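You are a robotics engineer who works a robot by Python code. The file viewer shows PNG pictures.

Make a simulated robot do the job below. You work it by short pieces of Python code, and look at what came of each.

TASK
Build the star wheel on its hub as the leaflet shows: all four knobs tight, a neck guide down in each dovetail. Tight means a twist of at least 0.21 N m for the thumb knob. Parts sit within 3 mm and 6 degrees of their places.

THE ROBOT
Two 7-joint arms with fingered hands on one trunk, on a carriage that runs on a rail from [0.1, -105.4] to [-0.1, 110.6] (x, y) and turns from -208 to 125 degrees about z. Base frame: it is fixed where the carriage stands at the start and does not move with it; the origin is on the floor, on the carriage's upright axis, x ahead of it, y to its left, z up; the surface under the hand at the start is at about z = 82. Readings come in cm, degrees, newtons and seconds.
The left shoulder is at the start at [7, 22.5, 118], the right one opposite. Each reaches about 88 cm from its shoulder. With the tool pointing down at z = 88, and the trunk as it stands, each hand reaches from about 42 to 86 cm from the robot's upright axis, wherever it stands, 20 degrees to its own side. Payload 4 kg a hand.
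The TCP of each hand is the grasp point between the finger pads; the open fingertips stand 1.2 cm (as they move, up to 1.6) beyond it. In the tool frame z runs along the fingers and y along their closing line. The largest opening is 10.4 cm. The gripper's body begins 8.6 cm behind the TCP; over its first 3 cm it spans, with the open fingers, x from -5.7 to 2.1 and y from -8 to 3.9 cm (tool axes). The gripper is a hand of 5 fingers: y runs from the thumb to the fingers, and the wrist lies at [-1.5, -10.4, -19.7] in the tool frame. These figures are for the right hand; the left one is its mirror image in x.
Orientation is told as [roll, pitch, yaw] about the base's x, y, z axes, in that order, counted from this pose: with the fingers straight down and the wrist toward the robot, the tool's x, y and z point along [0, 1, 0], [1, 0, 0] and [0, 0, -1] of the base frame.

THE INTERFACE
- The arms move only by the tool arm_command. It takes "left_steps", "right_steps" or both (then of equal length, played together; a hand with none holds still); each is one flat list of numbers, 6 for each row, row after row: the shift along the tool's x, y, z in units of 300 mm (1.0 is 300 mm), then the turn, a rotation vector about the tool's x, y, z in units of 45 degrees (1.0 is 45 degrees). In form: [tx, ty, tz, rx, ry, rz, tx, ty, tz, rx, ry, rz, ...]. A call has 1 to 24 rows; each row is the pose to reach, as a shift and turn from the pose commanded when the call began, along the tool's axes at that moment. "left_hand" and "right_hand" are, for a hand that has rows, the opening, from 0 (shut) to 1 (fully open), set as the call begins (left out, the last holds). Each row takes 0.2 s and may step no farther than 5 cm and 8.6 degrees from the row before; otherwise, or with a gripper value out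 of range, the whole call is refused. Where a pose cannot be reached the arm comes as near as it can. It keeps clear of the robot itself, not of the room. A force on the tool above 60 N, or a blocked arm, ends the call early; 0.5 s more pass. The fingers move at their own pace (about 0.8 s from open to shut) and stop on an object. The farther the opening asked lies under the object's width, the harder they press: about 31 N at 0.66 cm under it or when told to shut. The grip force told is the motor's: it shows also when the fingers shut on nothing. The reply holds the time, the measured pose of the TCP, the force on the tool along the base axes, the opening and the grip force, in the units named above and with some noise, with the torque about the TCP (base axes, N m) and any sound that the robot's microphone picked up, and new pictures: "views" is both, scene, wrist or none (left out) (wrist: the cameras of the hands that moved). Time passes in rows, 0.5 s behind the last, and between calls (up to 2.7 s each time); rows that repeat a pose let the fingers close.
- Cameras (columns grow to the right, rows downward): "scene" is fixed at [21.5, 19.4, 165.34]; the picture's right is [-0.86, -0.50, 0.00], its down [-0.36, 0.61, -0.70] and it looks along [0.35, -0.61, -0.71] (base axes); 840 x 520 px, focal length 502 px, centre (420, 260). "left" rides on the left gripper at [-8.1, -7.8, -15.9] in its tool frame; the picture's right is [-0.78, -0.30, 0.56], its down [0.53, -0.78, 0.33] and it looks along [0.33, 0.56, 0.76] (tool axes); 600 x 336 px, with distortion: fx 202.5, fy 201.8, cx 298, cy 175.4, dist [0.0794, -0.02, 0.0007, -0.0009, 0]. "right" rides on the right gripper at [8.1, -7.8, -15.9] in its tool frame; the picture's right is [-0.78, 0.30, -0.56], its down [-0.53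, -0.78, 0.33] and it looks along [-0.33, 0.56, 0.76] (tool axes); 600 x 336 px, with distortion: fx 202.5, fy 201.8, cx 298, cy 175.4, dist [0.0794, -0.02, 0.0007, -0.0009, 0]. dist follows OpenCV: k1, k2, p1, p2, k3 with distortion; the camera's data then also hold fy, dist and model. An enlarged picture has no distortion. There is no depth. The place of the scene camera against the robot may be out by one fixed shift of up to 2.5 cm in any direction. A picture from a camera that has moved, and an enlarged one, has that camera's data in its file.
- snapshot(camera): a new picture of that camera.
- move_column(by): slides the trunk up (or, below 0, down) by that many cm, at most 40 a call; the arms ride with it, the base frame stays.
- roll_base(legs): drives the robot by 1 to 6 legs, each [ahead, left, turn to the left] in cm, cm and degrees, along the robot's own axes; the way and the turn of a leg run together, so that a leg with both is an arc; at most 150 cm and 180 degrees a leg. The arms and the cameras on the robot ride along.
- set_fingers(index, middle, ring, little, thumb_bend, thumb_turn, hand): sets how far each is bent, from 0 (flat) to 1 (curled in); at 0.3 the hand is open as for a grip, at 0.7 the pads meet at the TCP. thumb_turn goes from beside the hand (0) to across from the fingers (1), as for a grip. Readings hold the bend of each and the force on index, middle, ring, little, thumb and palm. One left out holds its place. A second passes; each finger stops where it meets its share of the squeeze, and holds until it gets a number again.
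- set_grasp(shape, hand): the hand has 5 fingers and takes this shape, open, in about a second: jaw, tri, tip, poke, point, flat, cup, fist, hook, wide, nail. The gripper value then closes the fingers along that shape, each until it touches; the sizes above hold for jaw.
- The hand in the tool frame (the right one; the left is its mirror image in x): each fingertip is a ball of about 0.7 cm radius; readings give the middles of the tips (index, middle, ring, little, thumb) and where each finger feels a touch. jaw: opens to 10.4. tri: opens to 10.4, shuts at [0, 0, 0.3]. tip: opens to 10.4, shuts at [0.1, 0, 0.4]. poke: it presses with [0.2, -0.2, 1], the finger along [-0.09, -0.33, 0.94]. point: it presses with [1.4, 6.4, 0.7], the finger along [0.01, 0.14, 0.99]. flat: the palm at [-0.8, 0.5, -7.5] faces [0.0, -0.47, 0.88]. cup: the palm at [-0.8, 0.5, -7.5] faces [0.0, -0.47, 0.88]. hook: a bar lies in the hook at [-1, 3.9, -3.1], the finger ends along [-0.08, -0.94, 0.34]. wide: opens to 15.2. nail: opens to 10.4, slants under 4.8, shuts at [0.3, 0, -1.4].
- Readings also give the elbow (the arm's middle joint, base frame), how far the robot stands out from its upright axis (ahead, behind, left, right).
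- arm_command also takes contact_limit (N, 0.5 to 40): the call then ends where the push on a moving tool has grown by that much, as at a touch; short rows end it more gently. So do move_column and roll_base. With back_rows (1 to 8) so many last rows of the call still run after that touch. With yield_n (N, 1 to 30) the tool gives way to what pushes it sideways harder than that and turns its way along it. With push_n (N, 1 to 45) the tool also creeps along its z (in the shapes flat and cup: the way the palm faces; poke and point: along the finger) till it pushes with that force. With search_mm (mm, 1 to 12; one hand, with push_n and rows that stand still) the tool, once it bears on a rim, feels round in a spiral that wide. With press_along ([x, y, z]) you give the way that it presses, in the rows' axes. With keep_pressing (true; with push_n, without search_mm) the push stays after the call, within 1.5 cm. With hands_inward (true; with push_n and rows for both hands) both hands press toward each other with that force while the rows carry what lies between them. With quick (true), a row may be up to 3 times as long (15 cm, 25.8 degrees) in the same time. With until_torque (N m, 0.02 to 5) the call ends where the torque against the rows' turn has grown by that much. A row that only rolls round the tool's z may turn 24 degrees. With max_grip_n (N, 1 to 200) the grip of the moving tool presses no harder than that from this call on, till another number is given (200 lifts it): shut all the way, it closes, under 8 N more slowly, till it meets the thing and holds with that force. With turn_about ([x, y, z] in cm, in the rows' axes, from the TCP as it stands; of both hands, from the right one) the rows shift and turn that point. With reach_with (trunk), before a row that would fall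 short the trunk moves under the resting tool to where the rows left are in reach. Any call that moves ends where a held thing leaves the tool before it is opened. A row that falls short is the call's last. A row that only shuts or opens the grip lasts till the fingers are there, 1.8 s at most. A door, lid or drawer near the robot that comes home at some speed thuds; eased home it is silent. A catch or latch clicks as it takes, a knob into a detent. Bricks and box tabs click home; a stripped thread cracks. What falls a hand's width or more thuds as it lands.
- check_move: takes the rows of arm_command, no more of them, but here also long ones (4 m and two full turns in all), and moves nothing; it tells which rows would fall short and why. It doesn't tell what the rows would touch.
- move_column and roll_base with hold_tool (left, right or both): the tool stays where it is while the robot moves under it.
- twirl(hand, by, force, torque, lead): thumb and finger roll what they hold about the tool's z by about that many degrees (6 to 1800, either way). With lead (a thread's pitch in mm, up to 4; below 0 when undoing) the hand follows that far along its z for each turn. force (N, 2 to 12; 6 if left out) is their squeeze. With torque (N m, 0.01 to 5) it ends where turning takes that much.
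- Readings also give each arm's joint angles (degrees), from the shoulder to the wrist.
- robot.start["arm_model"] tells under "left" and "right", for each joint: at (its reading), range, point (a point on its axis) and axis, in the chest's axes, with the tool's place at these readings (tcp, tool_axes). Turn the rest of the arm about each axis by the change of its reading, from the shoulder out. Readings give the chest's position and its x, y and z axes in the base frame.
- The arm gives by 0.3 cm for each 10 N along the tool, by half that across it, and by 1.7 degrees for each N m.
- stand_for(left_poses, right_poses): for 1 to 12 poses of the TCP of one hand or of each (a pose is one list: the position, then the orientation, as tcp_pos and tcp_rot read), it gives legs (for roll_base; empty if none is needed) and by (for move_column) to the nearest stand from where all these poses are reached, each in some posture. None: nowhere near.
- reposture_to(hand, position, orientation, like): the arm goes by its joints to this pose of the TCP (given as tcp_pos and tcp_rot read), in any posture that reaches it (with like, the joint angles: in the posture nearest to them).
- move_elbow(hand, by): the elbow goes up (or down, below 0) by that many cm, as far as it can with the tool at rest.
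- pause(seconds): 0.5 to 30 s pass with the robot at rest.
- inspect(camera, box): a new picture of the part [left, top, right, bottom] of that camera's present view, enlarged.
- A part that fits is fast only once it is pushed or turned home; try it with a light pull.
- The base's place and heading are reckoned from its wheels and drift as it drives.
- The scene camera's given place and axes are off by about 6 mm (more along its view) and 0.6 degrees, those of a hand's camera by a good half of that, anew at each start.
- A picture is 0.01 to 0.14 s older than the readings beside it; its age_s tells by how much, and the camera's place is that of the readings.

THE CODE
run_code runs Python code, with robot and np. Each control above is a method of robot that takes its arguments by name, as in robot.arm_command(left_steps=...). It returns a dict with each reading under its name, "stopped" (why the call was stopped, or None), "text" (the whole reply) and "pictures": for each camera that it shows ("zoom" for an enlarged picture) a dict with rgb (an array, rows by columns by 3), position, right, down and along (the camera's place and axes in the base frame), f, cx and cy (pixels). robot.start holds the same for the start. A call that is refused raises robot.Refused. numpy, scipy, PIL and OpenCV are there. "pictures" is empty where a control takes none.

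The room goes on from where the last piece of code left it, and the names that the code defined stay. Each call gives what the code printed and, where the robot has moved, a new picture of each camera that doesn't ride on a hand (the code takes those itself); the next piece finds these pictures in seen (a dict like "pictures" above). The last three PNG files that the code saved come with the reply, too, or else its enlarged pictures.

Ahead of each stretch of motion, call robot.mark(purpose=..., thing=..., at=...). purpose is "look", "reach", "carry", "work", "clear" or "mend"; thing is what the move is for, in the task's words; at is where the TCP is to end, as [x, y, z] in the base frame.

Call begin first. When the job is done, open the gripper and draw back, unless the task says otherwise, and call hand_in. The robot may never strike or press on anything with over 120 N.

Request:
begin()

```text
The code runs in /workdir/runs/start0.
time: 0.0
left_tcp_pos: [53.57, -10.16, 122.7]
left_tcp_rot: [0.0, 0.1, 0.0]
left_contact_force: [0.1, 0.4, -0.4]
left_torque: [0.01, 0.02, 0.01]
left_gripper_width: 10.37
left_gripper_force: 0.0
left_shape: jaw
left_bend: [0.3, 0.3, 0.3, 0.3, 0.3, 0.97]
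left_finger forces: [0.1, 0.1, 0.1, 0.0, 0.0, 0.0]
left_fingertips: [[-0.67, 5.85, 0.3], [1.11, 5.87, 0.39], [2.75, 6.04, 0.01], [4.32, 5.68, -1.91], [0.01, -5.89, 0.24]]
left_joint angles: [105.2, -2.1, -64.6, 78.3, 61.8, -109.0, 70.6]
left_elbow: [39.56, 19.48, 127.61]
right_tcp_pos: [38.55, -47.6, 122.72]
right_tcp_rot: [0.0, 0.0, 0.0]
right_contact_force: [0.2, 0.2, 0.3]
right_torque: [-0.04, 0.02, 0.0]
right_gripper_width: 10.36
right_gripper_force: 0.0
right_shape: jaw
right_bend: [0.3, 0.3, 0.3, 0.3, 0.3, 0.97]
right_finger forces: [0.1, 0.1, 0.0, 0.1, 0.1, 0.1]
right_fingertips: [[0.61, 5.76, 0.29], [-1.12, 5.9, 0.4], [-2.81, 5.9, 0.01], [-4.31, 5.66, -1.78], [0.0, -5.86, 0.26]]
right_joint angles: [10.6, 87.5, 40.2, 108.7, 92.3, -103.8, 17.6]
right_elbow: [8.34, -56.75, 118.23]
trunk travel left (down, up): [-67.5, 26.5]
robot x, y, heading: [-0.26, -0.27, 0.0]
stands out: [61.3, 22.8, 132.6, 127.4]
chest position: [0.02, -0.0, 117.99]
chest axes: [[1.0, 0.0, 0.0], [0.0, 1.0, 0.0], [0.0, 0.0, 1.0]]
at 0 s; pictures: scene
```

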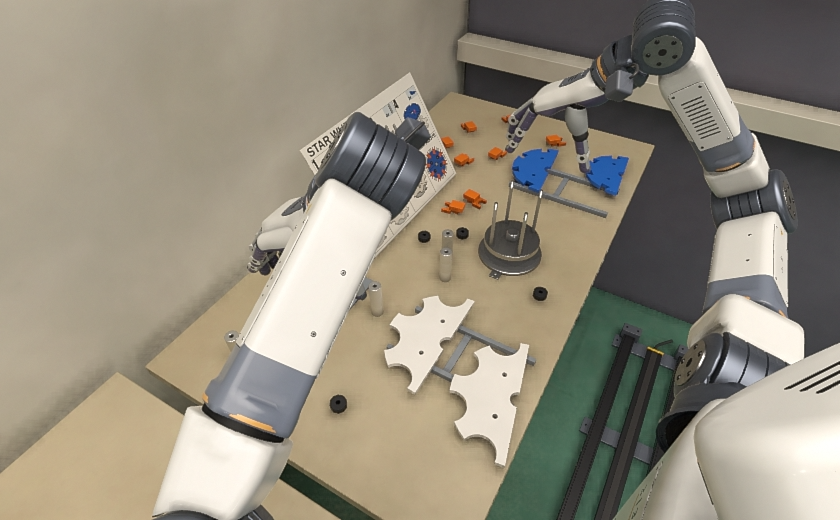

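```python
import numpy as np, cv2
from PIL import Image
print(robot.start.keys())
print(robot.start["arm_model"])
for c in ["left","right"]:
    r=robot.snapshot(camera=c)
    p=r["pictures"][c]
    print({k:v for k,v in p.items() if k!='rgb'})
    Image.fromarray(p['rgb']).resize((1200,672),Image.LANCZOS).save(f"{c}.png")
r=robot.inspect(camera="scene",box=[290,60,480,260])
p=r["pictures"]["zoom"]
print({k:v for k,v in p.items() if k!='rgb'}, p['rgb'].shape)
Image.fromarray(p['rgb']).save("z.png")
```

```text
dict_keys(['stopped', 'text', 'time', 'left_tcp_pos', 'left_tcp_rot', 'left_contact_force', 'left_torque', 'left_gripper_width', 'left_gripper_force', 'left_shape', 'left_bend', 'left_finger forces', 'left_fingertips', 'left_joint angles', 'left_elbow', 'right_tcp_pos', 'right_tcp_rot', 'right_contact_force', 'right_torque', 'right_gripper_width', 'right_gripper_force', 'right_shape', 'right_bend', 'right_finger forces', 'right_fingertips', 'right_joint angles', 'right_elbow', 'trunk travel left (down, up)', 'robot x, y, heading', 'stands out', 'chest position', 'chest axes', 'pictures', 'arm_model'])
{'left': {'at': [105.15, -2.05, -64.64, 78.3, 61.77, -109.01, 70.57], 'range': [[-66.0, 170.0], [-23.0, 147.0], [-147.0, 147.0], [2.0, 144.0], [-164.0, 164.0], [-115.0, 115.0], [-172.0, 172.0]], 'point': [[7.0, 15.5, 0.0], [7.0, 22.5, 0.0], [16.84, 22.13, 2.67], [39.51, 19.47, 9.69], [42.02, 10.64, 14.64], [43.22, -8.76, 24.43], [46.53, -8.76, 20.03]], 'axis': [[0.0, -1.0, 0.0], [-0.2614, 0.0, 0.9652], [-0.9646, 0.0358, -0.2613], [0.2214, -0.4281, -0.8762], [-0.0553, 0.8915, -0.4495], [-0.7531, -0.3329, -0.5675], [-0.6018, 0.0001, 0.7986]], 'slides': [False, False, False, False, False, False, False], 'tcp': [53.67, -10.26, 4.7], 'tool_axes': [[-0.0001, 1.0, -0.0001],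 [1.0, 0.0001, 0.0], [0.0, -0.0001, -1.0]]}, 'right': {'at': [10.64, 87.51, 40.17, 108.73, 92.33, -103.76, 17.63], 'range': [[-66.0, 170.0], [-23.0, 147.0], [-147.0, 147.0], [2.0, 144.0], [-164.0, 164.0], [-115.0, 115.0], [-172.0, 172.0]], 'point': [[7.0, -15.5, 0.0], [7.0, -22.5, 0.0], [7.08, -32.69, -0.44], [8.53, -56.53, 0.1], [15.06, -55.42, 8.16], [28.03, -49.02, 24.42], [31.34, -49.02, 20.03]], 'axis': [[0.0, -1.0, 0.0], [-0.9828, 0.0, -0.1846], [0.008, -0.9991, -0.0427], [-0.7749, -0.0332, 0.6313], [0.596, 0.2942, 0.7471], [0.2419, -0.953, 0.1823], [0.6019, 0.0, -0.7986]], 'slides': [False, False, False, False, False, False, False], 'tcp': [38.47, -47.52, 4.7], 'tool_axes': [[0.0, 1.0, 0.0], [1.0, 0.0, 0.0001], [0.0001, 0.0, -1.0]]}}
{'position': array([ 45.77, -18.34, 138.57]), 'right': array([-0.2974, -0.7768, -0.5551]), 'down': array([-0.7772,  0.5347, -0.3318]), 'along': array([ 0.5545,  0.3327, -0.7627]), 'f': 202.5, 'cx': 298.0, 'cy': 175.4, 'fy': 201.8, 'dist': array([ 0.0794, -0.02  ,  0.0007, -0.0009,  0.    ]), 'model': 'radial', 'age_s': 0.046}
{'position': array([ 30.56, -39.35, 138.59]), 'right': array([ 0.2971, -0.7756,  0.5569]), 'down': array([-0.777 , -0.5354, -0.3311]), 'along': array([ 0.555 , -0.3343, -0.7617]), 'f': 202.5, 'cx': 298.0, 'cy': 175.4, 'fy': 201.8, 'dist': array([ 0.0794, -0.02  ,  0.0007, -0.0009,  0.    ]), 'model': 'radial', 'age_s': 0.017}
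{'position': array([ 21.5 ,  19.4 , 165.34]), 'right': array([-0.8648, -0.5022,  0.    ]), 'down': array([-0.3562,  0.6133, -0.705 ]), 'along': array([ 0.354 , -0.6096, -0.7092]), 'f': 1304.5, 'cx': 511.0, 'cy': 520.0, 'age_s': 0.048} (520, 840, 3)
at 0 s; pictures: left.png, right.png, z.png
```

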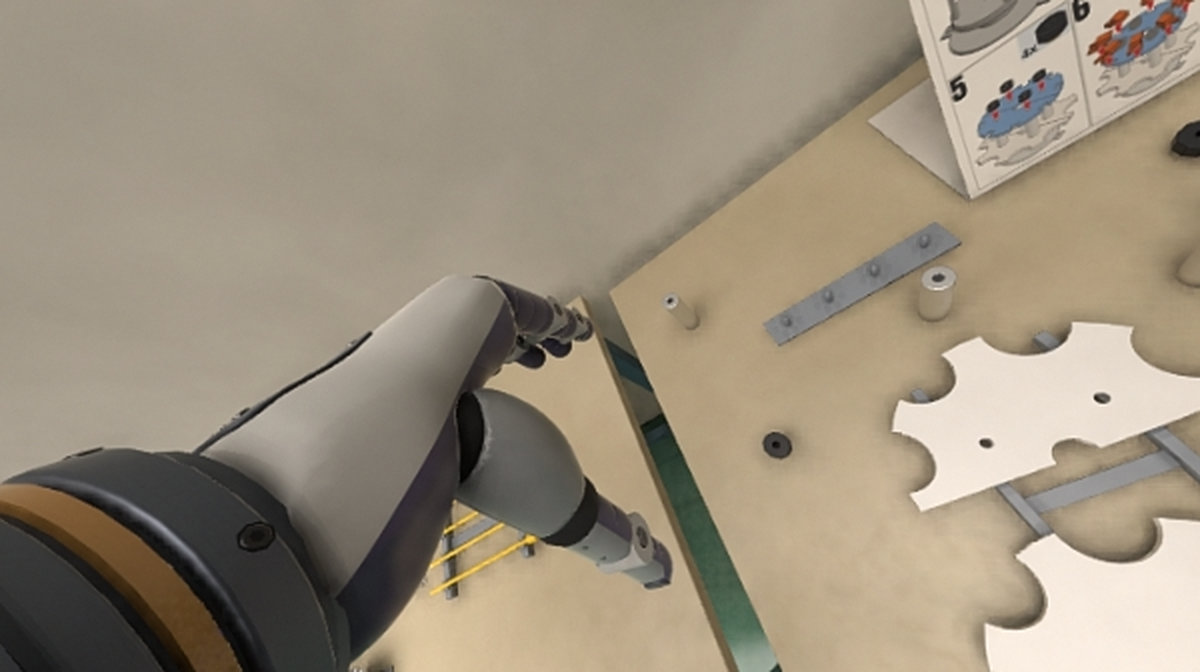

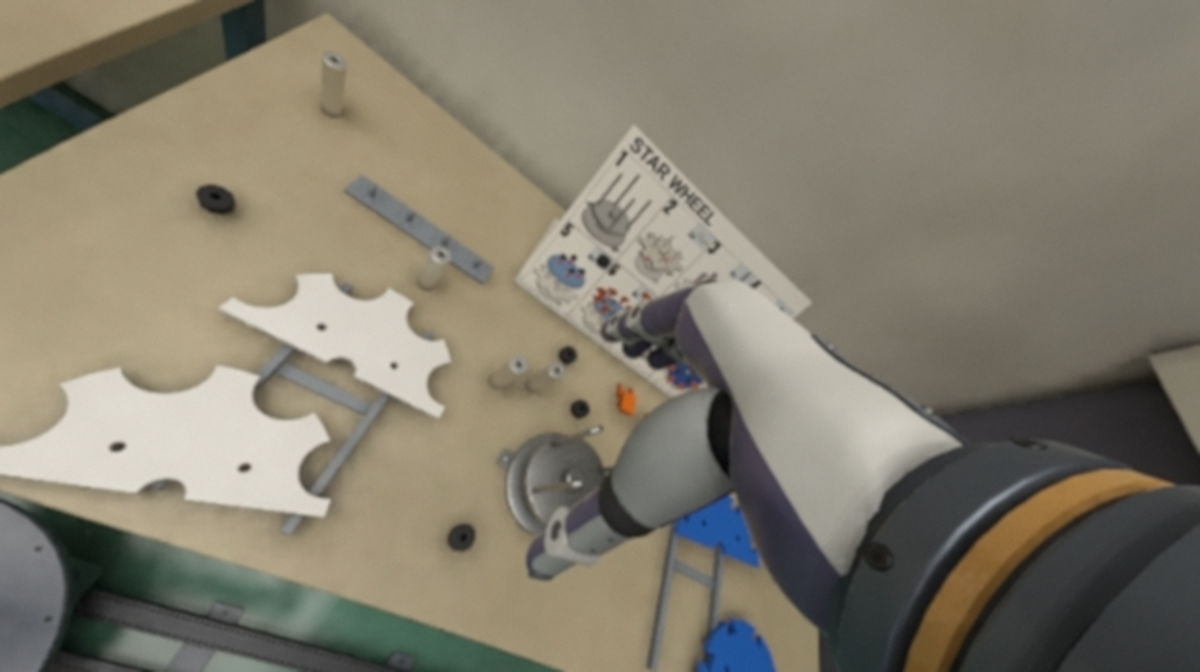

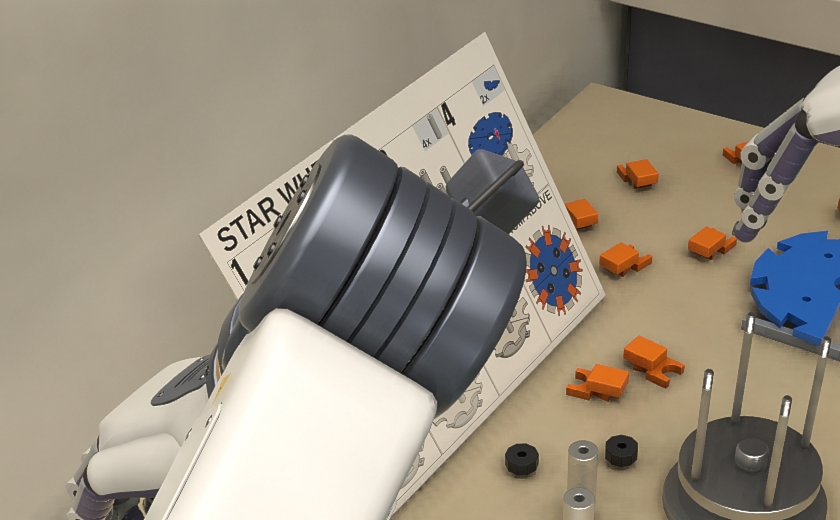

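```python
def zoom(cam,box,name=None):
    r=robot.inspect(camera=cam,box=box)
    p=r["pictures"]["zoom"]
    if name: Image.fromarray(p['rgb']).save(name)
    return p
z1=zoom("right",[250,55,410,205],"a.png")
z2=zoom("left",[440,0,600,105],"b.png")
z3=zoom("scene",[410,150,570,290],"c.png")
```

```text
at 0 s; pictures: a.png, b.png, c.png
```

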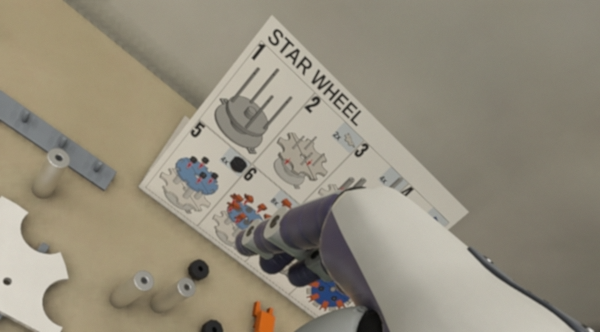

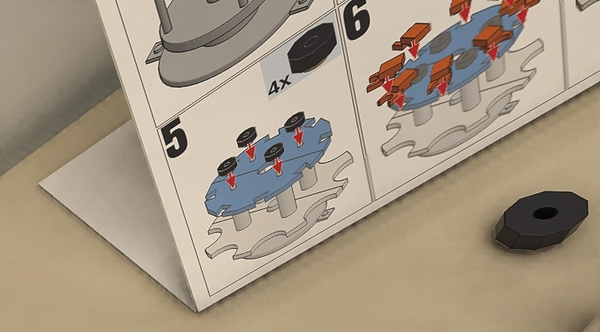

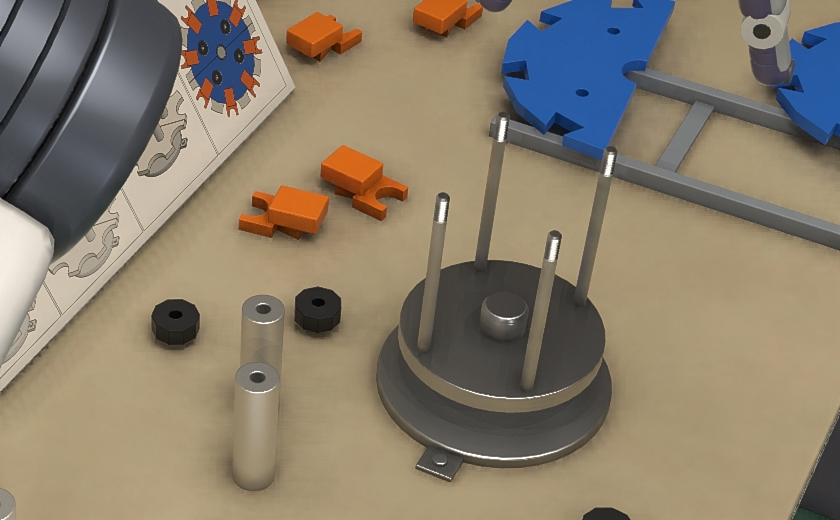

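```python
z1=zoom("scene",[420,95,560,215],"a.png")
z2=zoom("scene",[500,120,650,225],"b.png")
z3=zoom("scene",[320,270,560,480],"c.png")
for z in (z1,z2,z3): print(z['f'],z['cx'],z['cy'])
```

```text
2174.1 116.7 715.0
2484.7 -347.6 693.3
1242.4 370.5 -24.8
at 0 s; pictures: a.png, b.png, c.png
```

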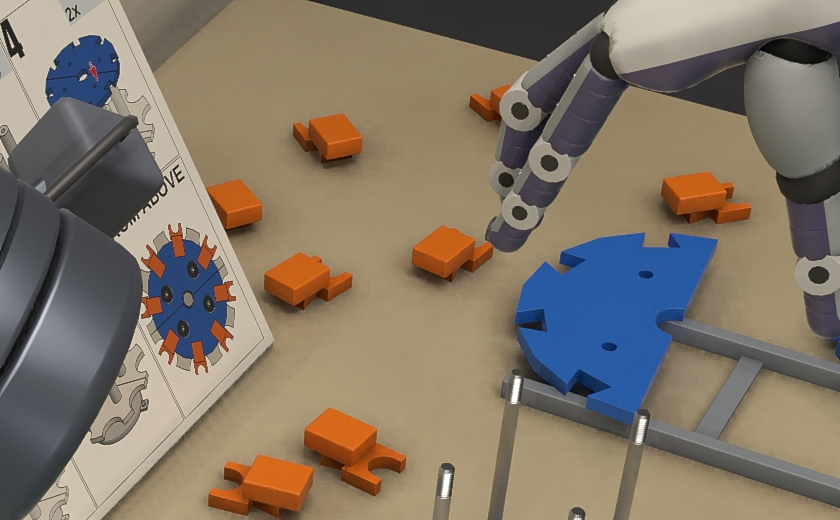

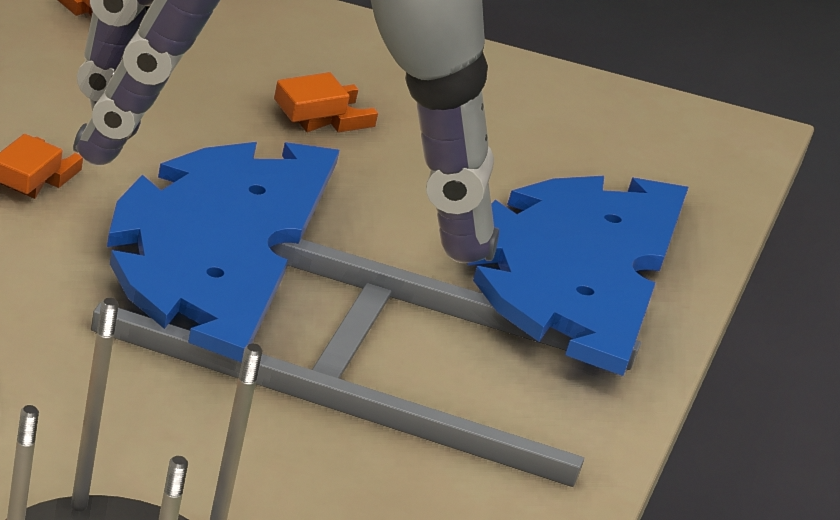

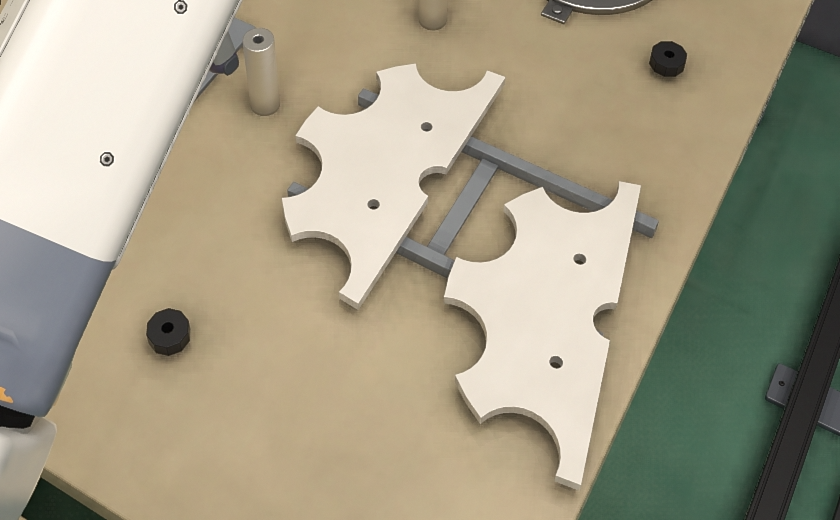

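```python
from scipy.spatial.transform import Rotation as Rot
np.set_printoptions(precision=2,suppress=True,linewidth=160)
def Rcam(p): return np.array([p['right'],p['down'],p['along']],float).T
def ray(p,u,v):
    if 'dist' in p and p.get('dist') is not None:
        K=np.array([[p['f'],0,p['cx']],[0,p.get('fy',p['f']),p['cy']],[0,0,1]])
        xy=cv2.undistortPointsIter(np.array([[[u,v]]],float),K,np.array(p['dist'],float),None,None,(3,100,1e-9))[0,0]
    else:
        xy=[(u-p['cx'])/p['f'],(v-p['cy'])/p['f']]
    d=Rcam(p)@np.array([xy[0],xy[1],1.]); return np.array(p['position'],float),d/np.linalg.norm(d)
def onz(p,u,v,z):
    o,d=ray(p,u,v); return o+d*(z-o[2])/d[2]
def proj(p,X):
    X=np.atleast_2d(np.array(X,float)); c=(X-np.array(p['position']))@Rcam(p)
    x=c[:,0]/c[:,2]; y=c[:,1]/c[:,2]
    if 'dist' in p and p.get('dist') is not None:
        k1,k2,p1,p2,k3=p['dist']; r2=x*x+y*y; f=1+k1*r2+k2*r2*r2+k3*r2**3
        x,y=x*f+2*p1*x*y+p2*(r2+2*x*x), y*f+p1*(r2+2*y*y)+2*p2*x*y
    return np.stack([p['f']*x+p['cx'],p.get('fy',p['f'])*y+p['cy']],1)
def tri(obs):
    A=np.zeros((3,3));b=np.zeros(3);rs=[]
    for p,u,v in obs:
        o,d=ray(p,u,v);M=np.eye(3)-np.outer(d,d);A+=M;b+=M@o;rs.append((o,M))
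    X=np.linalg.solve(A,b)
    return X,[round(float(np.linalg.norm(M@(X-o))),2) for o,M in rs]
S0=robot.snapshot(camera="scene")["pictures"]["scene"]
L0=robot.snapshot(camera="left")["pictures"]["left"]
R0=robot.snapshot(camera="right")["pictures"]["right"]
# knob near left
print('knobA',tri([(S0,338,401),(L0,388.5,222),(R0,107.5,98.5)]))
print('knobA LR',tri([(L0,388.5,222),(R0,107.5,98.5)]))
print('spacer top',tri([(S0,375,286),(L0,469.5,139),(R0,220.5,127.5)]))
print('spacer top LR',tri([(L0,469.5,139),(R0,220.5,127.5)]))
print('spacer far',tri([(S0,231,336),(L0,335.5,150.5),(R0,167,30)]))
print('spacer far LR',tri([(L0,335.5,150.5),(R0,167,30)]))
print('hole1',tri([(S0,442.5,321.5),(L0,551,199),(R0,197,183)]),tri([(L0,551,199),(R0,197,183)]))
print('hole2',tri([(S0,421,352.5),(L0,493,221.5),(R0,160.5,163.5)]),tri([(L0,493,221.5),(R0,160.5,163.5)]))
for n,(u,v) in dict(hub=(511,252),knob1=(424,238),knob2=(462,235),knob3=(540,295),sp1=(446,277),blue1=(535,170),blue2=(608,175),g1=(454,208),g2=(474,199),g3=(462,162),g4=(496,155),g5=(448,146),g6=(468,128),g7=(555,143),g8=(506,120),corner=(654,145),corner2=(450,92),corner3=(146,368),edge=(487,519),leafR=(456,176),w1=(430,340),w2=(490,400)).items():
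    print(n,onz(S0,u,v,82))
```

```text
knobA (array([ 58.03, -12.71,  83.23]), [0.71, 0.42, 0.31])
knobA LR (array([ 58.48, -12.55,  83.03]), [0.0, 0.0])
spacer top (array([ 64.26, -34.83,  89.73]), [0.76, 0.4, 0.37])
spacer top LR (array([ 64.64, -34.81,  89.83]), [0.01, 0.01])
spacer far (array([ 80.4 , -11.13,  89.84]), [0.79, 0.46, 0.34])
spacer far LR (array([ 81.04, -11.01,  89.7 ]), [0.02, 0.02])
hole1 (array([ 50.21, -38.08,  83.31]), [0.68, 0.23, 0.46]) (array([ 50.46, -37.98,  83.78]), [0.07, 0.07])
hole2 (array([ 50.2 , -29.16,  83.44]), [0.7, 0.27, 0.44]) (array([ 50.49, -29.1 ,  83.75]), [0.07, 0.07])
hub [ 45.72 -65.43  82.  ]
knob1 [ 66.07 -59.3   82.  ]
knob2 [ 58.51 -64.95  82.  ]
knob3 [ 34.94 -56.09  82.  ]
sp1 [ 55.28 -50.5   82.  ]
blue1 [ 52.92 -99.98  82.  ]
blue2 [  34.26 -108.02   82.  ]
g1 [ 65.04 -73.25  82.  ]
g2 [ 62.17 -79.28  82.  ]
g3 [ 72.71 -93.1   82.  ]
g4 [  65.65 -101.39   82.  ]
g5 [ 80.2  -98.55  82.  ]
g6 [  79.58 -110.93   82.  ]
g7 [  52.76 -116.41   82.  ]
g8 [  71.13 -121.57   82.  ]
corner [  26.41 -130.42   82.  ]
corner2 [  95.76 -129.45   82.  ]
corner3 [94.06 -0.28 82.  ]
edge [25.74 -8.56 82.  ]
leafR [ 71.07 -86.1   82.  ]
w1 [ 49.9  -33.53  82.  ]
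w2 [ 33.82 -27.38  82.  ]
at 0 s; pictures: none, as the robot has not moved
```

```python
ZL1=zoom("left",[435,150,600,265],"a.png")
ZR1=zoom("right",[100,125,235,220],"b.png")
ZS1=zoom("scene",[375,285,505,400],"c.png")
```

```text
at 0 s; pictures: a.png, b.png, c.png
```

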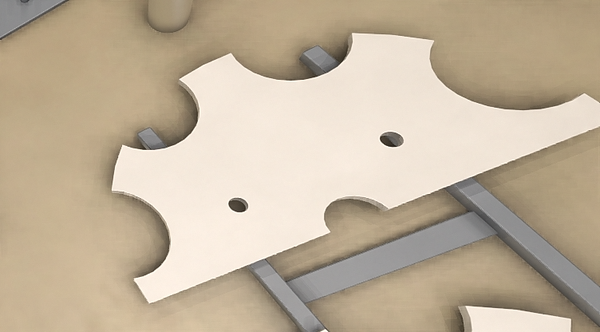

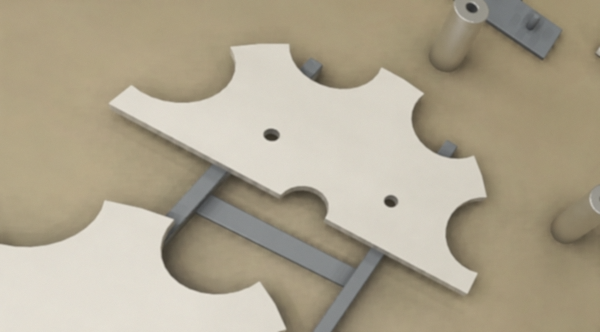

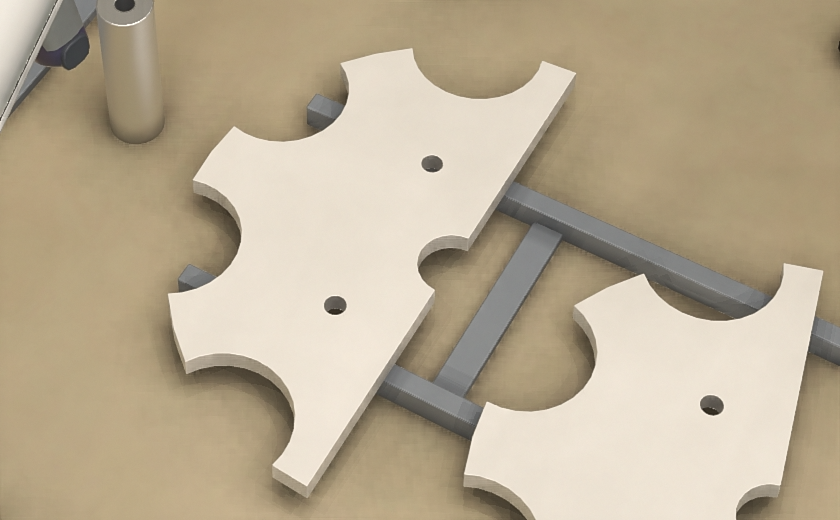

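```python
ZR2=zoom("right",[215,160,325,285],"a.png")
ZS2=zoom("scene",[410,175,560,305],"b.png")
ZR3=zoom("right",[0,170,180,280],"c.png")
```

```text
at 0 s; pictures: a.png, b.png, c.png
```

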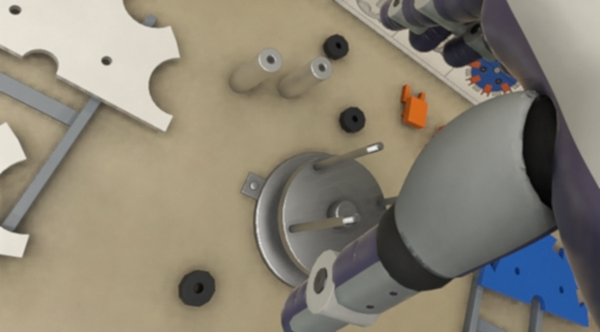

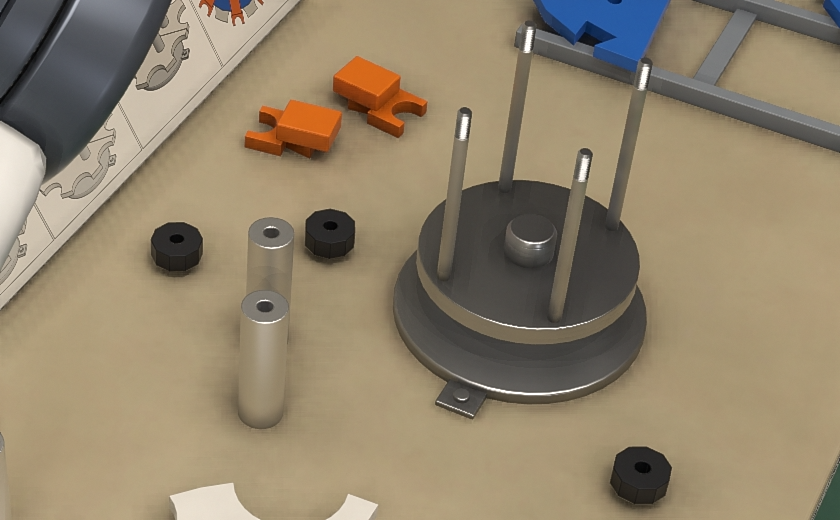

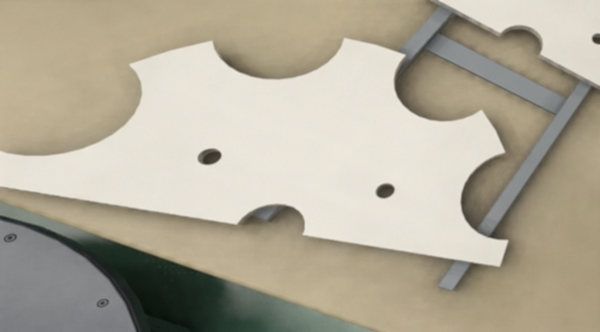

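```python
from scipy.optimize import least_squares
def corr(p,x):
    "x: shift (cam axes, cm), rotvec (cam axes, deg)"
    q=dict(p); R=Rcam(p); U,_,Vt=np.linalg.svd(R); R=U@Vt
    q['position']=np.array(p['position'])+R@x[:3]
    R2=R@Rot.from_rotvec(np.radians(x[3:6])).as_matrix()
    q['right'],q['down'],q['along']=R2[:,0],R2[:,1],R2[:,2]; return q
ZS3=z3
pts={
'hR':[('L',ZL1,391.5,139),('R',ZR1,390.5,201),('S',ZS1,432,163.5)],
'hL':[('L',ZL1,237.5,205),('R',ZR1,271,134.5),('S',ZS1,335,305)],
'cL':[('L',ZL1,150,303),('R',ZR1,109,102.5),('S',ZS1,307,483)],
'oL':[('L',ZL1,133.5,278),('R',ZR1,131,85),('S',ZS1,273,465)],
't1a':[('L',ZL1,111.5,190),('R',ZR1,231,47),('S',ZS1,185,361)],
't1b':[('L',ZL1,122,144.5),('R',ZR1,289,44),('S',ZS1,168.5,294)],
't2a':[('L',ZL1,179,80),('R',ZR1,381,67.5),('S',ZS1,193,180)],
't2b':[('L',ZL1,231,53),('R',ZR1,423,93),('S',ZS1,234,127)],
't3a':[('L',ZL1,352,33),('R',ZR1,474,155.5),('S',ZS1,341,63)],
't3b':[('L',ZL1,433,40),('R',ZR1,486,196),('S',ZS1,412,48)],
'oR':[('L',ZL1,584,93),('R',ZR1,478,273),('S',ZS1,542,61)],
'cR':[('R',ZR1,468,292),('S',ZS1,576,73)],
'nL':[('L',ZL1,331,233),('R',ZR1,282,193),('S',ZS1,434,291)],
'nR':[('L',ZL1,388,209),('R',ZR1,327,217),('S',ZS1,468,238)],
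'spA':[('L',L0,335.5,150.5),('R',R0,167,30),('S',S0,231,336)],
'spB':[('L',L0,469.5,139),('R',ZR1,470,8),('S',ZS1,125,4.5)],
'kA':[('L',L0,388.5,222),('R',R0,107.5,98),('S',ZS3,167.5,327.5)],
'spC':[('R',ZR2,270,59.5),('S',ZS2,265,306)],
'spD':[('R',ZR2,321.5,67),('S',ZS2,271,232)],
'kB':[('R',ZR2,338,45),('S',ZS2,177,239)],
'kC':[('R',ZR2,353.5,119),('S',ZS2,330,226)],
'kD':[('R',ZR2,198.5,288),('S',ZS2,643,467.5)],
'bolt':[('R',ZR2,253,186),('S',ZS2,461,395)],
'rod1':[('R',ZR2,381,146),('S',ZS2,465,111)],
'rod2':[('R',ZR2,355,219.5),('S',ZS2,585,152)],
'w2hR':[('R',ZR3,385.5,190.5),('S',ZS1,711.5,405)],
'w2hL':[('R',ZR3,209.5,156),('S',ZS3,556,362)],
'w2cR':[('R',ZR3,500,266),('S',ZS1,823,271)],
'w2oR':[('R',ZR3,508,240),('S',ZS1,784,263.5)],
}
names=list(pts)
X0=np.array([tri([(p,u,v) for c,p,u,v in pts[n]])[0] for n in names])
def res(x):
    cs={'L':x[0:6],'R':x[6:12],'S':x[12:18]}; X=x[18:].reshape(-1,3); r=[]
    for i,n in enumerate(names):
        for c,p,u,v in pts[n]:
            r+=list((proj(corr(p,cs[c]),X[i])[0]-[u,v])/(1.0 if p['f']>600 else 0.7))
    r+=list(x[0:3]/0.2)+list(x[3:6]/0.2)+list(x[6:9]/0.2)+list(x[9:12]/0.2)+list(x[12:15]/1.3)+list(x[15:18]/0.4)
    return np.array(r)
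sol=least_squares(res,np.r_[np.zeros(18),X0.ravel()],loss='soft_l1')
CAL={'L':sol.x[0:6],'R':sol.x[6:12],'S':sol.x[12:18]}
print(CAL, np.std(sol.fun))
P=dict(zip(names,sol.x[18:].reshape(-1,3)))
for n in names: print(n,P[n])
```

```text
{'L': array([ 0.13, -0.02,  0.16, -0.02, -0.03, -0.07]), 'R': array([ 0.01, -0.02, -0.26, -0.03,  0.  , -0.01]), 'S': array([-0.57, -0.84, -0.2 , -0.11, -0.18,  0.33])} 0.4437331770753925
hR [ 50.51 -37.89  83.86]
hL [ 50.51 -29.04  83.87]
cL [ 47.17 -21.01  83.98]
oL [ 48.86 -21.09  83.84]
t1a [ 54.63 -23.49  83.81]
t1b [ 57.1  -25.98  83.82]
t2a [ 59.44 -31.68  83.88]
t2b [ 59.45 -35.21  83.89]
t3a [ 57.1  -40.99  83.88]
t3b [ 54.61 -43.45  83.92]
oR [ 48.9  -45.93  83.77]
cR [ 47.21 -46.03  83.81]
nL [ 47.19 -31.93  83.73]
nR [ 47.21 -35.07  83.81]
spA [ 80.88 -11.01  89.98]
spB [ 64.58 -34.66  90.02]
kA [ 58.39 -12.53  83.41]
spC [ 56.64 -50.62  90.11]
spD [ 59.09 -55.95  90.22]
kB [ 66.93 -59.03  83.7 ]
kC [ 59.32 -64.63  83.73]
kD [ 35.96 -55.93  83.33]
bolt [ 47.02 -56.98  82.23]
rod1 [ 50.54 -61.21  98.62]
rod2 [ 43.62 -61.    98.75]
w2hR [ 34.49 -32.63  83.73]
w2hL [ 32.57 -23.97  83.79]
w2cR [ 32.95 -41.3   83.68]
w2oR [ 34.58 -40.79  83.73]
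at 0 s; pictures: none, as the robot has not moved
```

```python
for i in range(4):
    r=robot.snapshot(camera="right")
    p=r['pictures']['right']
    print([k for k in r.keys()][:12] if i==0 else '', r.get('right_tcp_pos'),r.get('right_tcp_rot'),p['position'],np.round(p['along'],4).tolist(), r.get('time'))
print(r['text'])
r=robot.check_move(right_steps=[0,0,0.3,0,0,2.0])
print(r)
print(robot.stand_for(left_poses=[[81,-11,88,0,0,0]]))
```

```text
['stopped', 'text', 'taken', 'pictures'] None None [ 30.56 -39.35 138.59] [0.555, -0.3343, -0.7617] None
 None None [ 30.56 -39.35 138.59] [0.555, -0.3343, -0.7617] None
 None None [ 30.56 -39.35 138.59] [0.555, -0.3343, -0.7617] None
 None None [ 30.56 -39.35 138.59] [0.555, -0.3343, -0.7617] None
taken
{'stopped': None, 'text': 'every row is in reach\nright fingertips at the last pose, as now bent (base frame): [[39.1, -53.3, 113.4], [37.4, -53.4, 113.3], [35.7, -53.4, 113.7], [34.2, -53.2, 115.6], [38.5, -41.6, 113.5]]', 'every row is in reach': '', 'right fingertips at the last pose, as now bent (base frame)': [[39.1, -53.3, 113.4], [37.4, -53.4, 113.3], [35.7, -53.4, 113.7], [34.2, -53.2, 115.6], [38.5, -41.6, 113.5]], 'pictures': {}}
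{'stopped': None, 'text': 'legs: [[0.0, 0.0, -60.0]]\nby: 0.0', 'legs': [[0.0, 0.0, -60.0]], 'by': 0.0, 'pictures': {}}
at 0 s; pictures: scene
```

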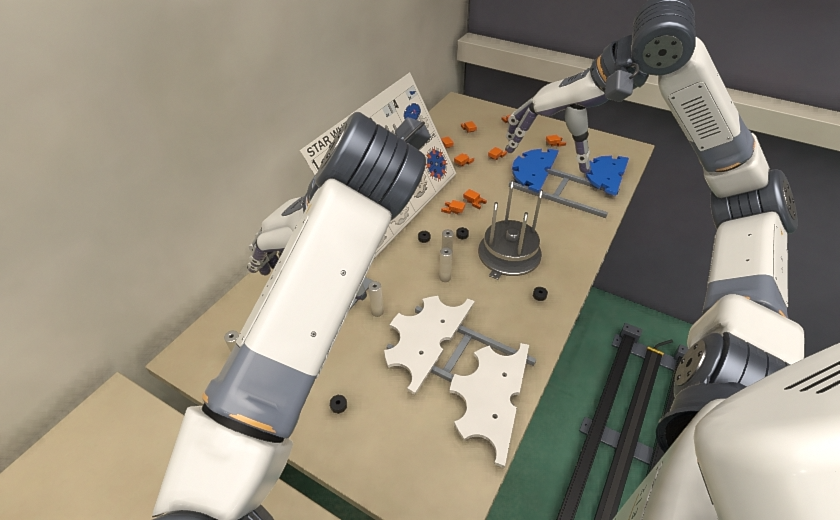

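```python
def SC(p): return corr(p,CAL['S'])
def topview(p,x0,x1,y0,y1,z,s=25,grid=1):
    "image: up=+x, left=+y"
    xs=x1-np.arange(int((x1-x0)*s))/s; ys=y1-np.arange(int((y1-y0)*s))/s
    Y,X=np.meshgrid(ys,xs); uv=proj(p,np.stack([X.ravel(),Y.ravel(),np.full(X.size,z)],1)).astype(np.float32)
    im=cv2.remap(p['rgb'],uv[:,0].reshape(X.shape),uv[:,1].reshape(X.shape),cv2.INTER_CUBIC)
    im=np.ascontiguousarray(im)
    if grid:
        for x in np.arange(np.ceil(x0),x1,grid):
            r=int(round((x1-x)*s)); cv2.line(im,(0,r),(8,r),(255,0,0),1); cv2.putText(im,f"{x:.0f}",(9,r+4),0,0.35,(255,0,0),1)
        for y in np.arange(np.ceil(y0),y1,grid):
            c=int(round((y1-y)*s)); cv2.line(im,(c,0),(c,8),(255,0,0),1); cv2.putText(im,f"{-y:.0f}",(c-8,19),0,0.35,(255,0,0),1)
    return im
ZB=zoom("scene",[500,130,640,217])
ZW=zoom("scene",[375,285,545,475])
ZH=zoom("scene",[440,175,580,285],"c.png")
Image.fromarray(topview(SC(ZB),26,64,-118,-84,83.8,25)).save("a.png")
Image.fromarray(topview(SC(ZW),24,62,-50,-13,83.8,25)).save("b.png")
```

```text
at 0 s; pictures: c.png, a.png, b.png
```

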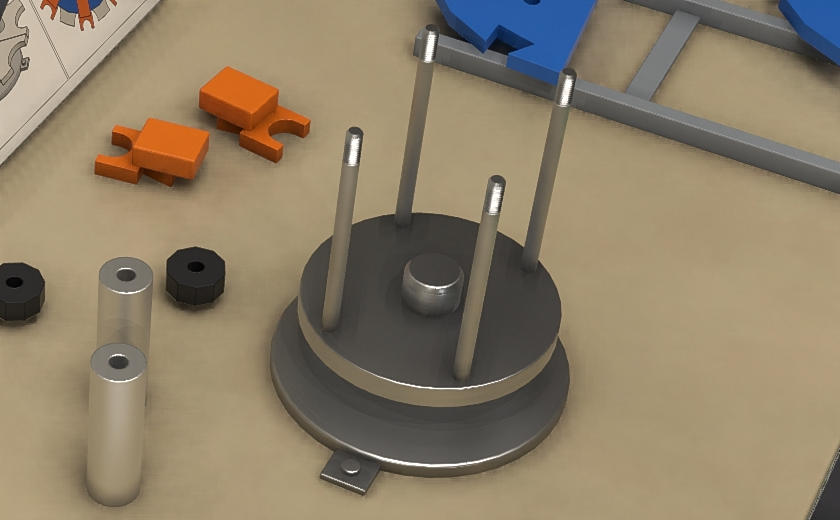

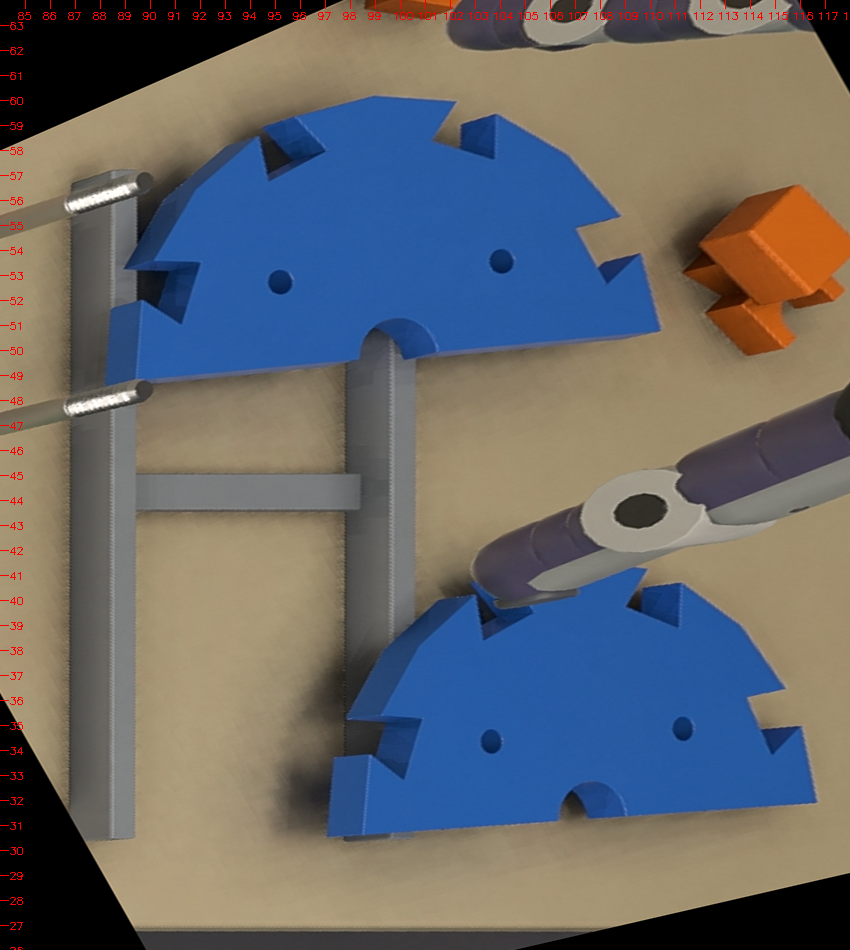

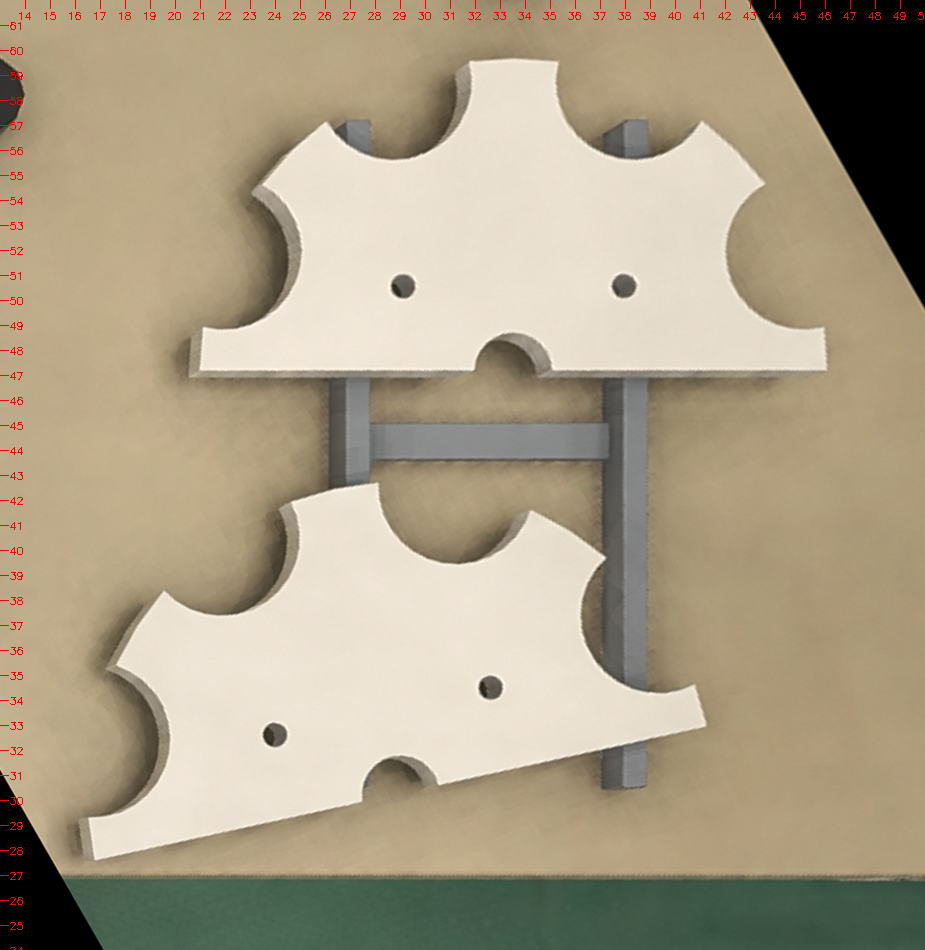

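```python
zh=SC(ZH)
tops=[(354,132),(497,180),(569,73),(431,29)]; bases=[(330,326),(462,374),(530,266),(402,222)]
for z in (98.2,98.7,99.2):
    T=np.array([onz(zh,*t,z) for t in tops]); print(z,T[:,:2].ravel(),[round(float(np.linalg.norm(T[i]-T[(i+1)%4])),2) for i in range(4)])
for z in (86.5,87,87.5):
    T=np.array([onz(zh,*t,z) for t in bases]); print(z,T[:,:2].ravel(),[round(float(np.linalg.norm(T[i]-T[(i+1)%4])),2) for i in range(4)])
AM=robot.start['arm_model']
RT0=np.array([[0,1,0],[1,0,0],[0,0,-1.]]).T
def Rrpy(rpy): return Rot.from_euler('xyz',rpy,degrees=True).as_matrix()@RT0
def rpyR(R): return Rot.from_matrix(R@RT0.T).as_euler('xyz',degrees=True)
def Rz(a): return Rot.from_euler('z',a,degrees=True).as_matrix()
def rod(a,th):
    K=np.array([[0,-a[2],a[1]],[a[2],0,-a[0]],[-a[1],a[0],0]]); return np.eye(3)+np.sin(th)*K+(1-np.cos(th))*K@K
for h in AM:
    m=AM[h]; m['A']=np.array(m['axis']); m['A']/=np.linalg.norm(m['A'],axis=1)[:,None]; m['P']=np.array(m['point']); m['lim']=np.array(m['range'])
def fk(h,q,base=(0,0,118)):
    "base=(y,heading,chest z)"
    m=AM[h]; R=Rz(base[1]); t=np.array([0,base[0],base[2]],float); pts=[];ax=[]
    for i in range(7):
        pts.append(R@m['P'][i]+t); ax.append(R@m['A'][i])
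        Ri=rod(m['A'][i],np.radians(q[i]-m['at'][i])); t=t+R@(m['P'][i]-Ri@m['P'][i]); R=R@Ri
    return R@np.array(m['tcp'])+t, R@RT0, np.array(pts), np.array(ax)
def ik(h,p,R,q0,base,it=60,center=0.0):
    m=AM[h]; q=np.array(q0,float); lo=m['lim'][:,0]+2; hi=m['lim'][:,1]-2
    for k in range(it):
        pp,RR,pts,ax=fk(h,q,base)
        e=np.r_[p-pp,20*Rot.from_matrix(R@RR.T).as_rotvec()]
        if np.linalg.norm(e)<0.01 and k>(3 if center else -1): break
        J=np.vstack([np.cross(ax,pp-pts).T,20*ax.T])
        free=np.ones(7,bool)
        for _ in range(3):
            Jf=J*free; Ji=Jf.T@np.linalg.inv(Jf@Jf.T+1.0*np.eye(6)); dq=Ji@e
            if center and k<4:
                u=(q-(lo+hi)/2)/((hi-lo)/2); dq+=(np.eye(7)-Ji@Jf)@(-center*u**3*free)
            dq=np.degrees(dq); bad=((q>=hi)&(dq>0))|((q<=lo)&(dq<0))
            if not (bad&free).any(): break
            free&=~bad
        dq*=min(1,15/max(1e-9,np.abs(dq).max())); q=np.clip(q+dq*free,lo,hi)
    pp,RR,pts,ax=fk(h,q,base)
    return q,float(np.linalg.norm(np.r_[p-pp,20*Rot.from_matrix(R@RR.T).as_rotvec()]))
print(fk('left',AM['left']['at'])[:3])
```

```text
98.2 [ 50.7  -61.62  43.82 -61.65  43.78 -70.56  50.69 -70.57] [6.87, 8.91, 6.9, 8.95]
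98.7 [ 50.49 -61.02  43.66 -61.05  43.62 -69.89  50.48 -69.9 ] [6.82, 8.84, 6.85, 8.88]
99.2 [ 50.28 -60.43  43.5  -60.45  43.46 -69.23  50.27 -69.24] [6.77, 8.78, 6.8, 8.81]
86.5 [ 50.51 -61.24  43.67 -61.3   43.64 -70.16  50.51 -70.1 ] [6.84, 8.85, 6.87, 8.86]
87 [ 50.33 -60.73  43.53 -60.8   43.51 -69.6   50.34 -69.53] [6.8, 8.8, 6.83, 8.8]
87.5 [ 50.15 -60.22  43.4  -60.29  43.37 -69.03  50.16 -68.97] [6.75, 8.74, 6.78, 8.75]
(array([ 53.67, -10.26, 122.7 ]), array([[ 0.,  1.,  0.],
       [ 1.,  0.,  0.],
       [ 0.,  0., -1.]]), array([[  7.  ,  15.5 , 118.  ],
       [  7.  ,  22.5 , 118.  ],
       [ 16.84,  22.13, 120.67],
       [ 39.51,  19.47, 127.69],
       [ 42.02,  10.64, 132.64],
       [ 43.22,  -8.76, 142.43],
       [ 46.53,  -8.76, 138.03]]))
at 0 s; pictures: none, as the robot has not moved
```

```python
HUB=np.array([47.06,-65.49]); 
print('wall',onz(SC(S0),600,289,0),onz(SC(S0),690,322,0), 'beam',onz(SC(S0),460,35,100),onz(SC(S0),840,108,100),onz(SC(S0),460,35,90),onz(SC(S0),840,108,90))
def Ryaw(a): return Rrpy([0,0,a])
def yawrange(h,p,base,q0=None):
    q=np.array(AM[h]['at'] if q0 is None else q0,float)
    p0,R0_,_,_=fk(h,q,base)
    for s in np.linspace(0,1,15):
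        q,e=ik(h,p0+(np.array(p)-p0)*s,Ryaw(base[1]),q,base,center=0.3)
    if e>0.1: return None
    out=[]
    for sg in (-1,1):
        qq=q.copy(); a=0
        while abs(a)<300:
            q2,e=ik(h,np.array(p,float),Ryaw(base[1]+a+sg*6),qq,base,center=0.3)
            if e>0.1 or np.abs(q2-qq).max()>30: break
            qq=q2;a+=sg*6
        out.append(base[1]+a)
    return out,q.round()
import time; t=time.time()
for cz in (118,135):
  for p in ([36,-20,88],[36,0,88],[36,20,88],[36,45,88],[58,-20,88],[58,0,88],[58,20,88],[58,45,88],[47,-20,108],[47,0,108],[47,20,108],[47,45,108]):
    print(cz,p,yawrange('left',p,(0,0,cz)))
print(time.time()-t)
```

```text
wall [  27.78 -146.16    0.  ] [  -9.55 -146.57    0.  ] beam [  96.54 -134.96  100.  ] [ -12.2  -140.12  100.  ] [ 107.78 -158.31   90.  ] [ -17.41 -164.25   90.  ]
118 [36, -20, 88] ([-180, 18], array([  81.,  -17., -102.,   98.,   47.,  -99.,  117.]))
118 [36, 0, 88] ([-276, 54], array([  80.,   16., -105.,  133.,   38., -102.,  118.]))
118 [36, 20, 88] None
118 [36, 45, 88] ([-12, 126], array([ 45., 110., -78., 129.,  49., -26.,  48.]))
118 [58, -20, 88] ([-108, 18], array([ 74., -14., -87.,  62.,  37., -81.,  80.]))
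118 [58, 0, 88] ([-168, 132], array([ 73.,  20., -87.,  97.,  38., -81.,  80.]))
118 [58, 20, 88] ([-204, 120], array([ 66.,  50., -77., 108.,  41., -70.,  63.]))
118 [58, 45, 88] ([-120, 186], array([ 56.,  74., -65.,  93.,  65., -48.,  25.]))
118 [47, -20, 108] ([-150, 24], array([110., -12., -91.,  85.,  73., -91.,  97.]))
118 [47, 0, 108] ([-234, 126], array([110.,  22., -92., 118.,  72., -90.,  96.]))
118 [47, 20, 108] ([-222, 126], array([100.,  60., -81., 131.,  71., -88.,  70.]))
118 [47, 45, 108] ([-150, 144], array([ 79.,  93., -62., 114.,  84., -71.,  23.]))
135 [36, -20, 88] ([-162, 24], array([ 37., -12., -93.,  81.,   0., -93.,  93.]))
135 [36, 0, 88] ([-270, 78], array([ 33.,  22., -89., 114.,  -4., -92.,  89.]))
135 [36, 20, 88] ([-282, 114], array([ 21.,  58., -75., 127.,  -3., -68.,  83.]))
135 [36, 45, 88] ([-18, 144], array([ 17.,  89., -73., 111.,  -7., -22.,  96.]))
135 [58, -20, 88] None
135 [58, 0, 88] ([-126, 90], array([ 48.,  14., -77.,  80.,  14., -69.,  72.]))
135 [58, 20, 88] ([-144, 150], array([ 42.,  41., -70.,  92.,  22., -56.,  61.]))
135 [58, 45, 88] ([-78, 138], array([ 40.,  61., -65.,  76.,  56., -30.,  25.]))
135 [47, -20, 108] ([-150, 24], array([ 83., -12., -96.,  86.,  47., -92., 100.]))
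135 [47, 0, 108] ([-246, 108], array([ 82.,  22., -96., 119.,  43., -91.,  99.]))
135 [47, 20, 108] ([-234, 90], array([ 69.,  61., -82., 132.,  40., -78.,  75.]))
135 [47, 45, 108] ([-186, 138], array([ 53.,  94., -68., 115.,  66., -43.,  33.]))
14.197028160095215
at 0 s; pictures: none, as the robot has not moved
```

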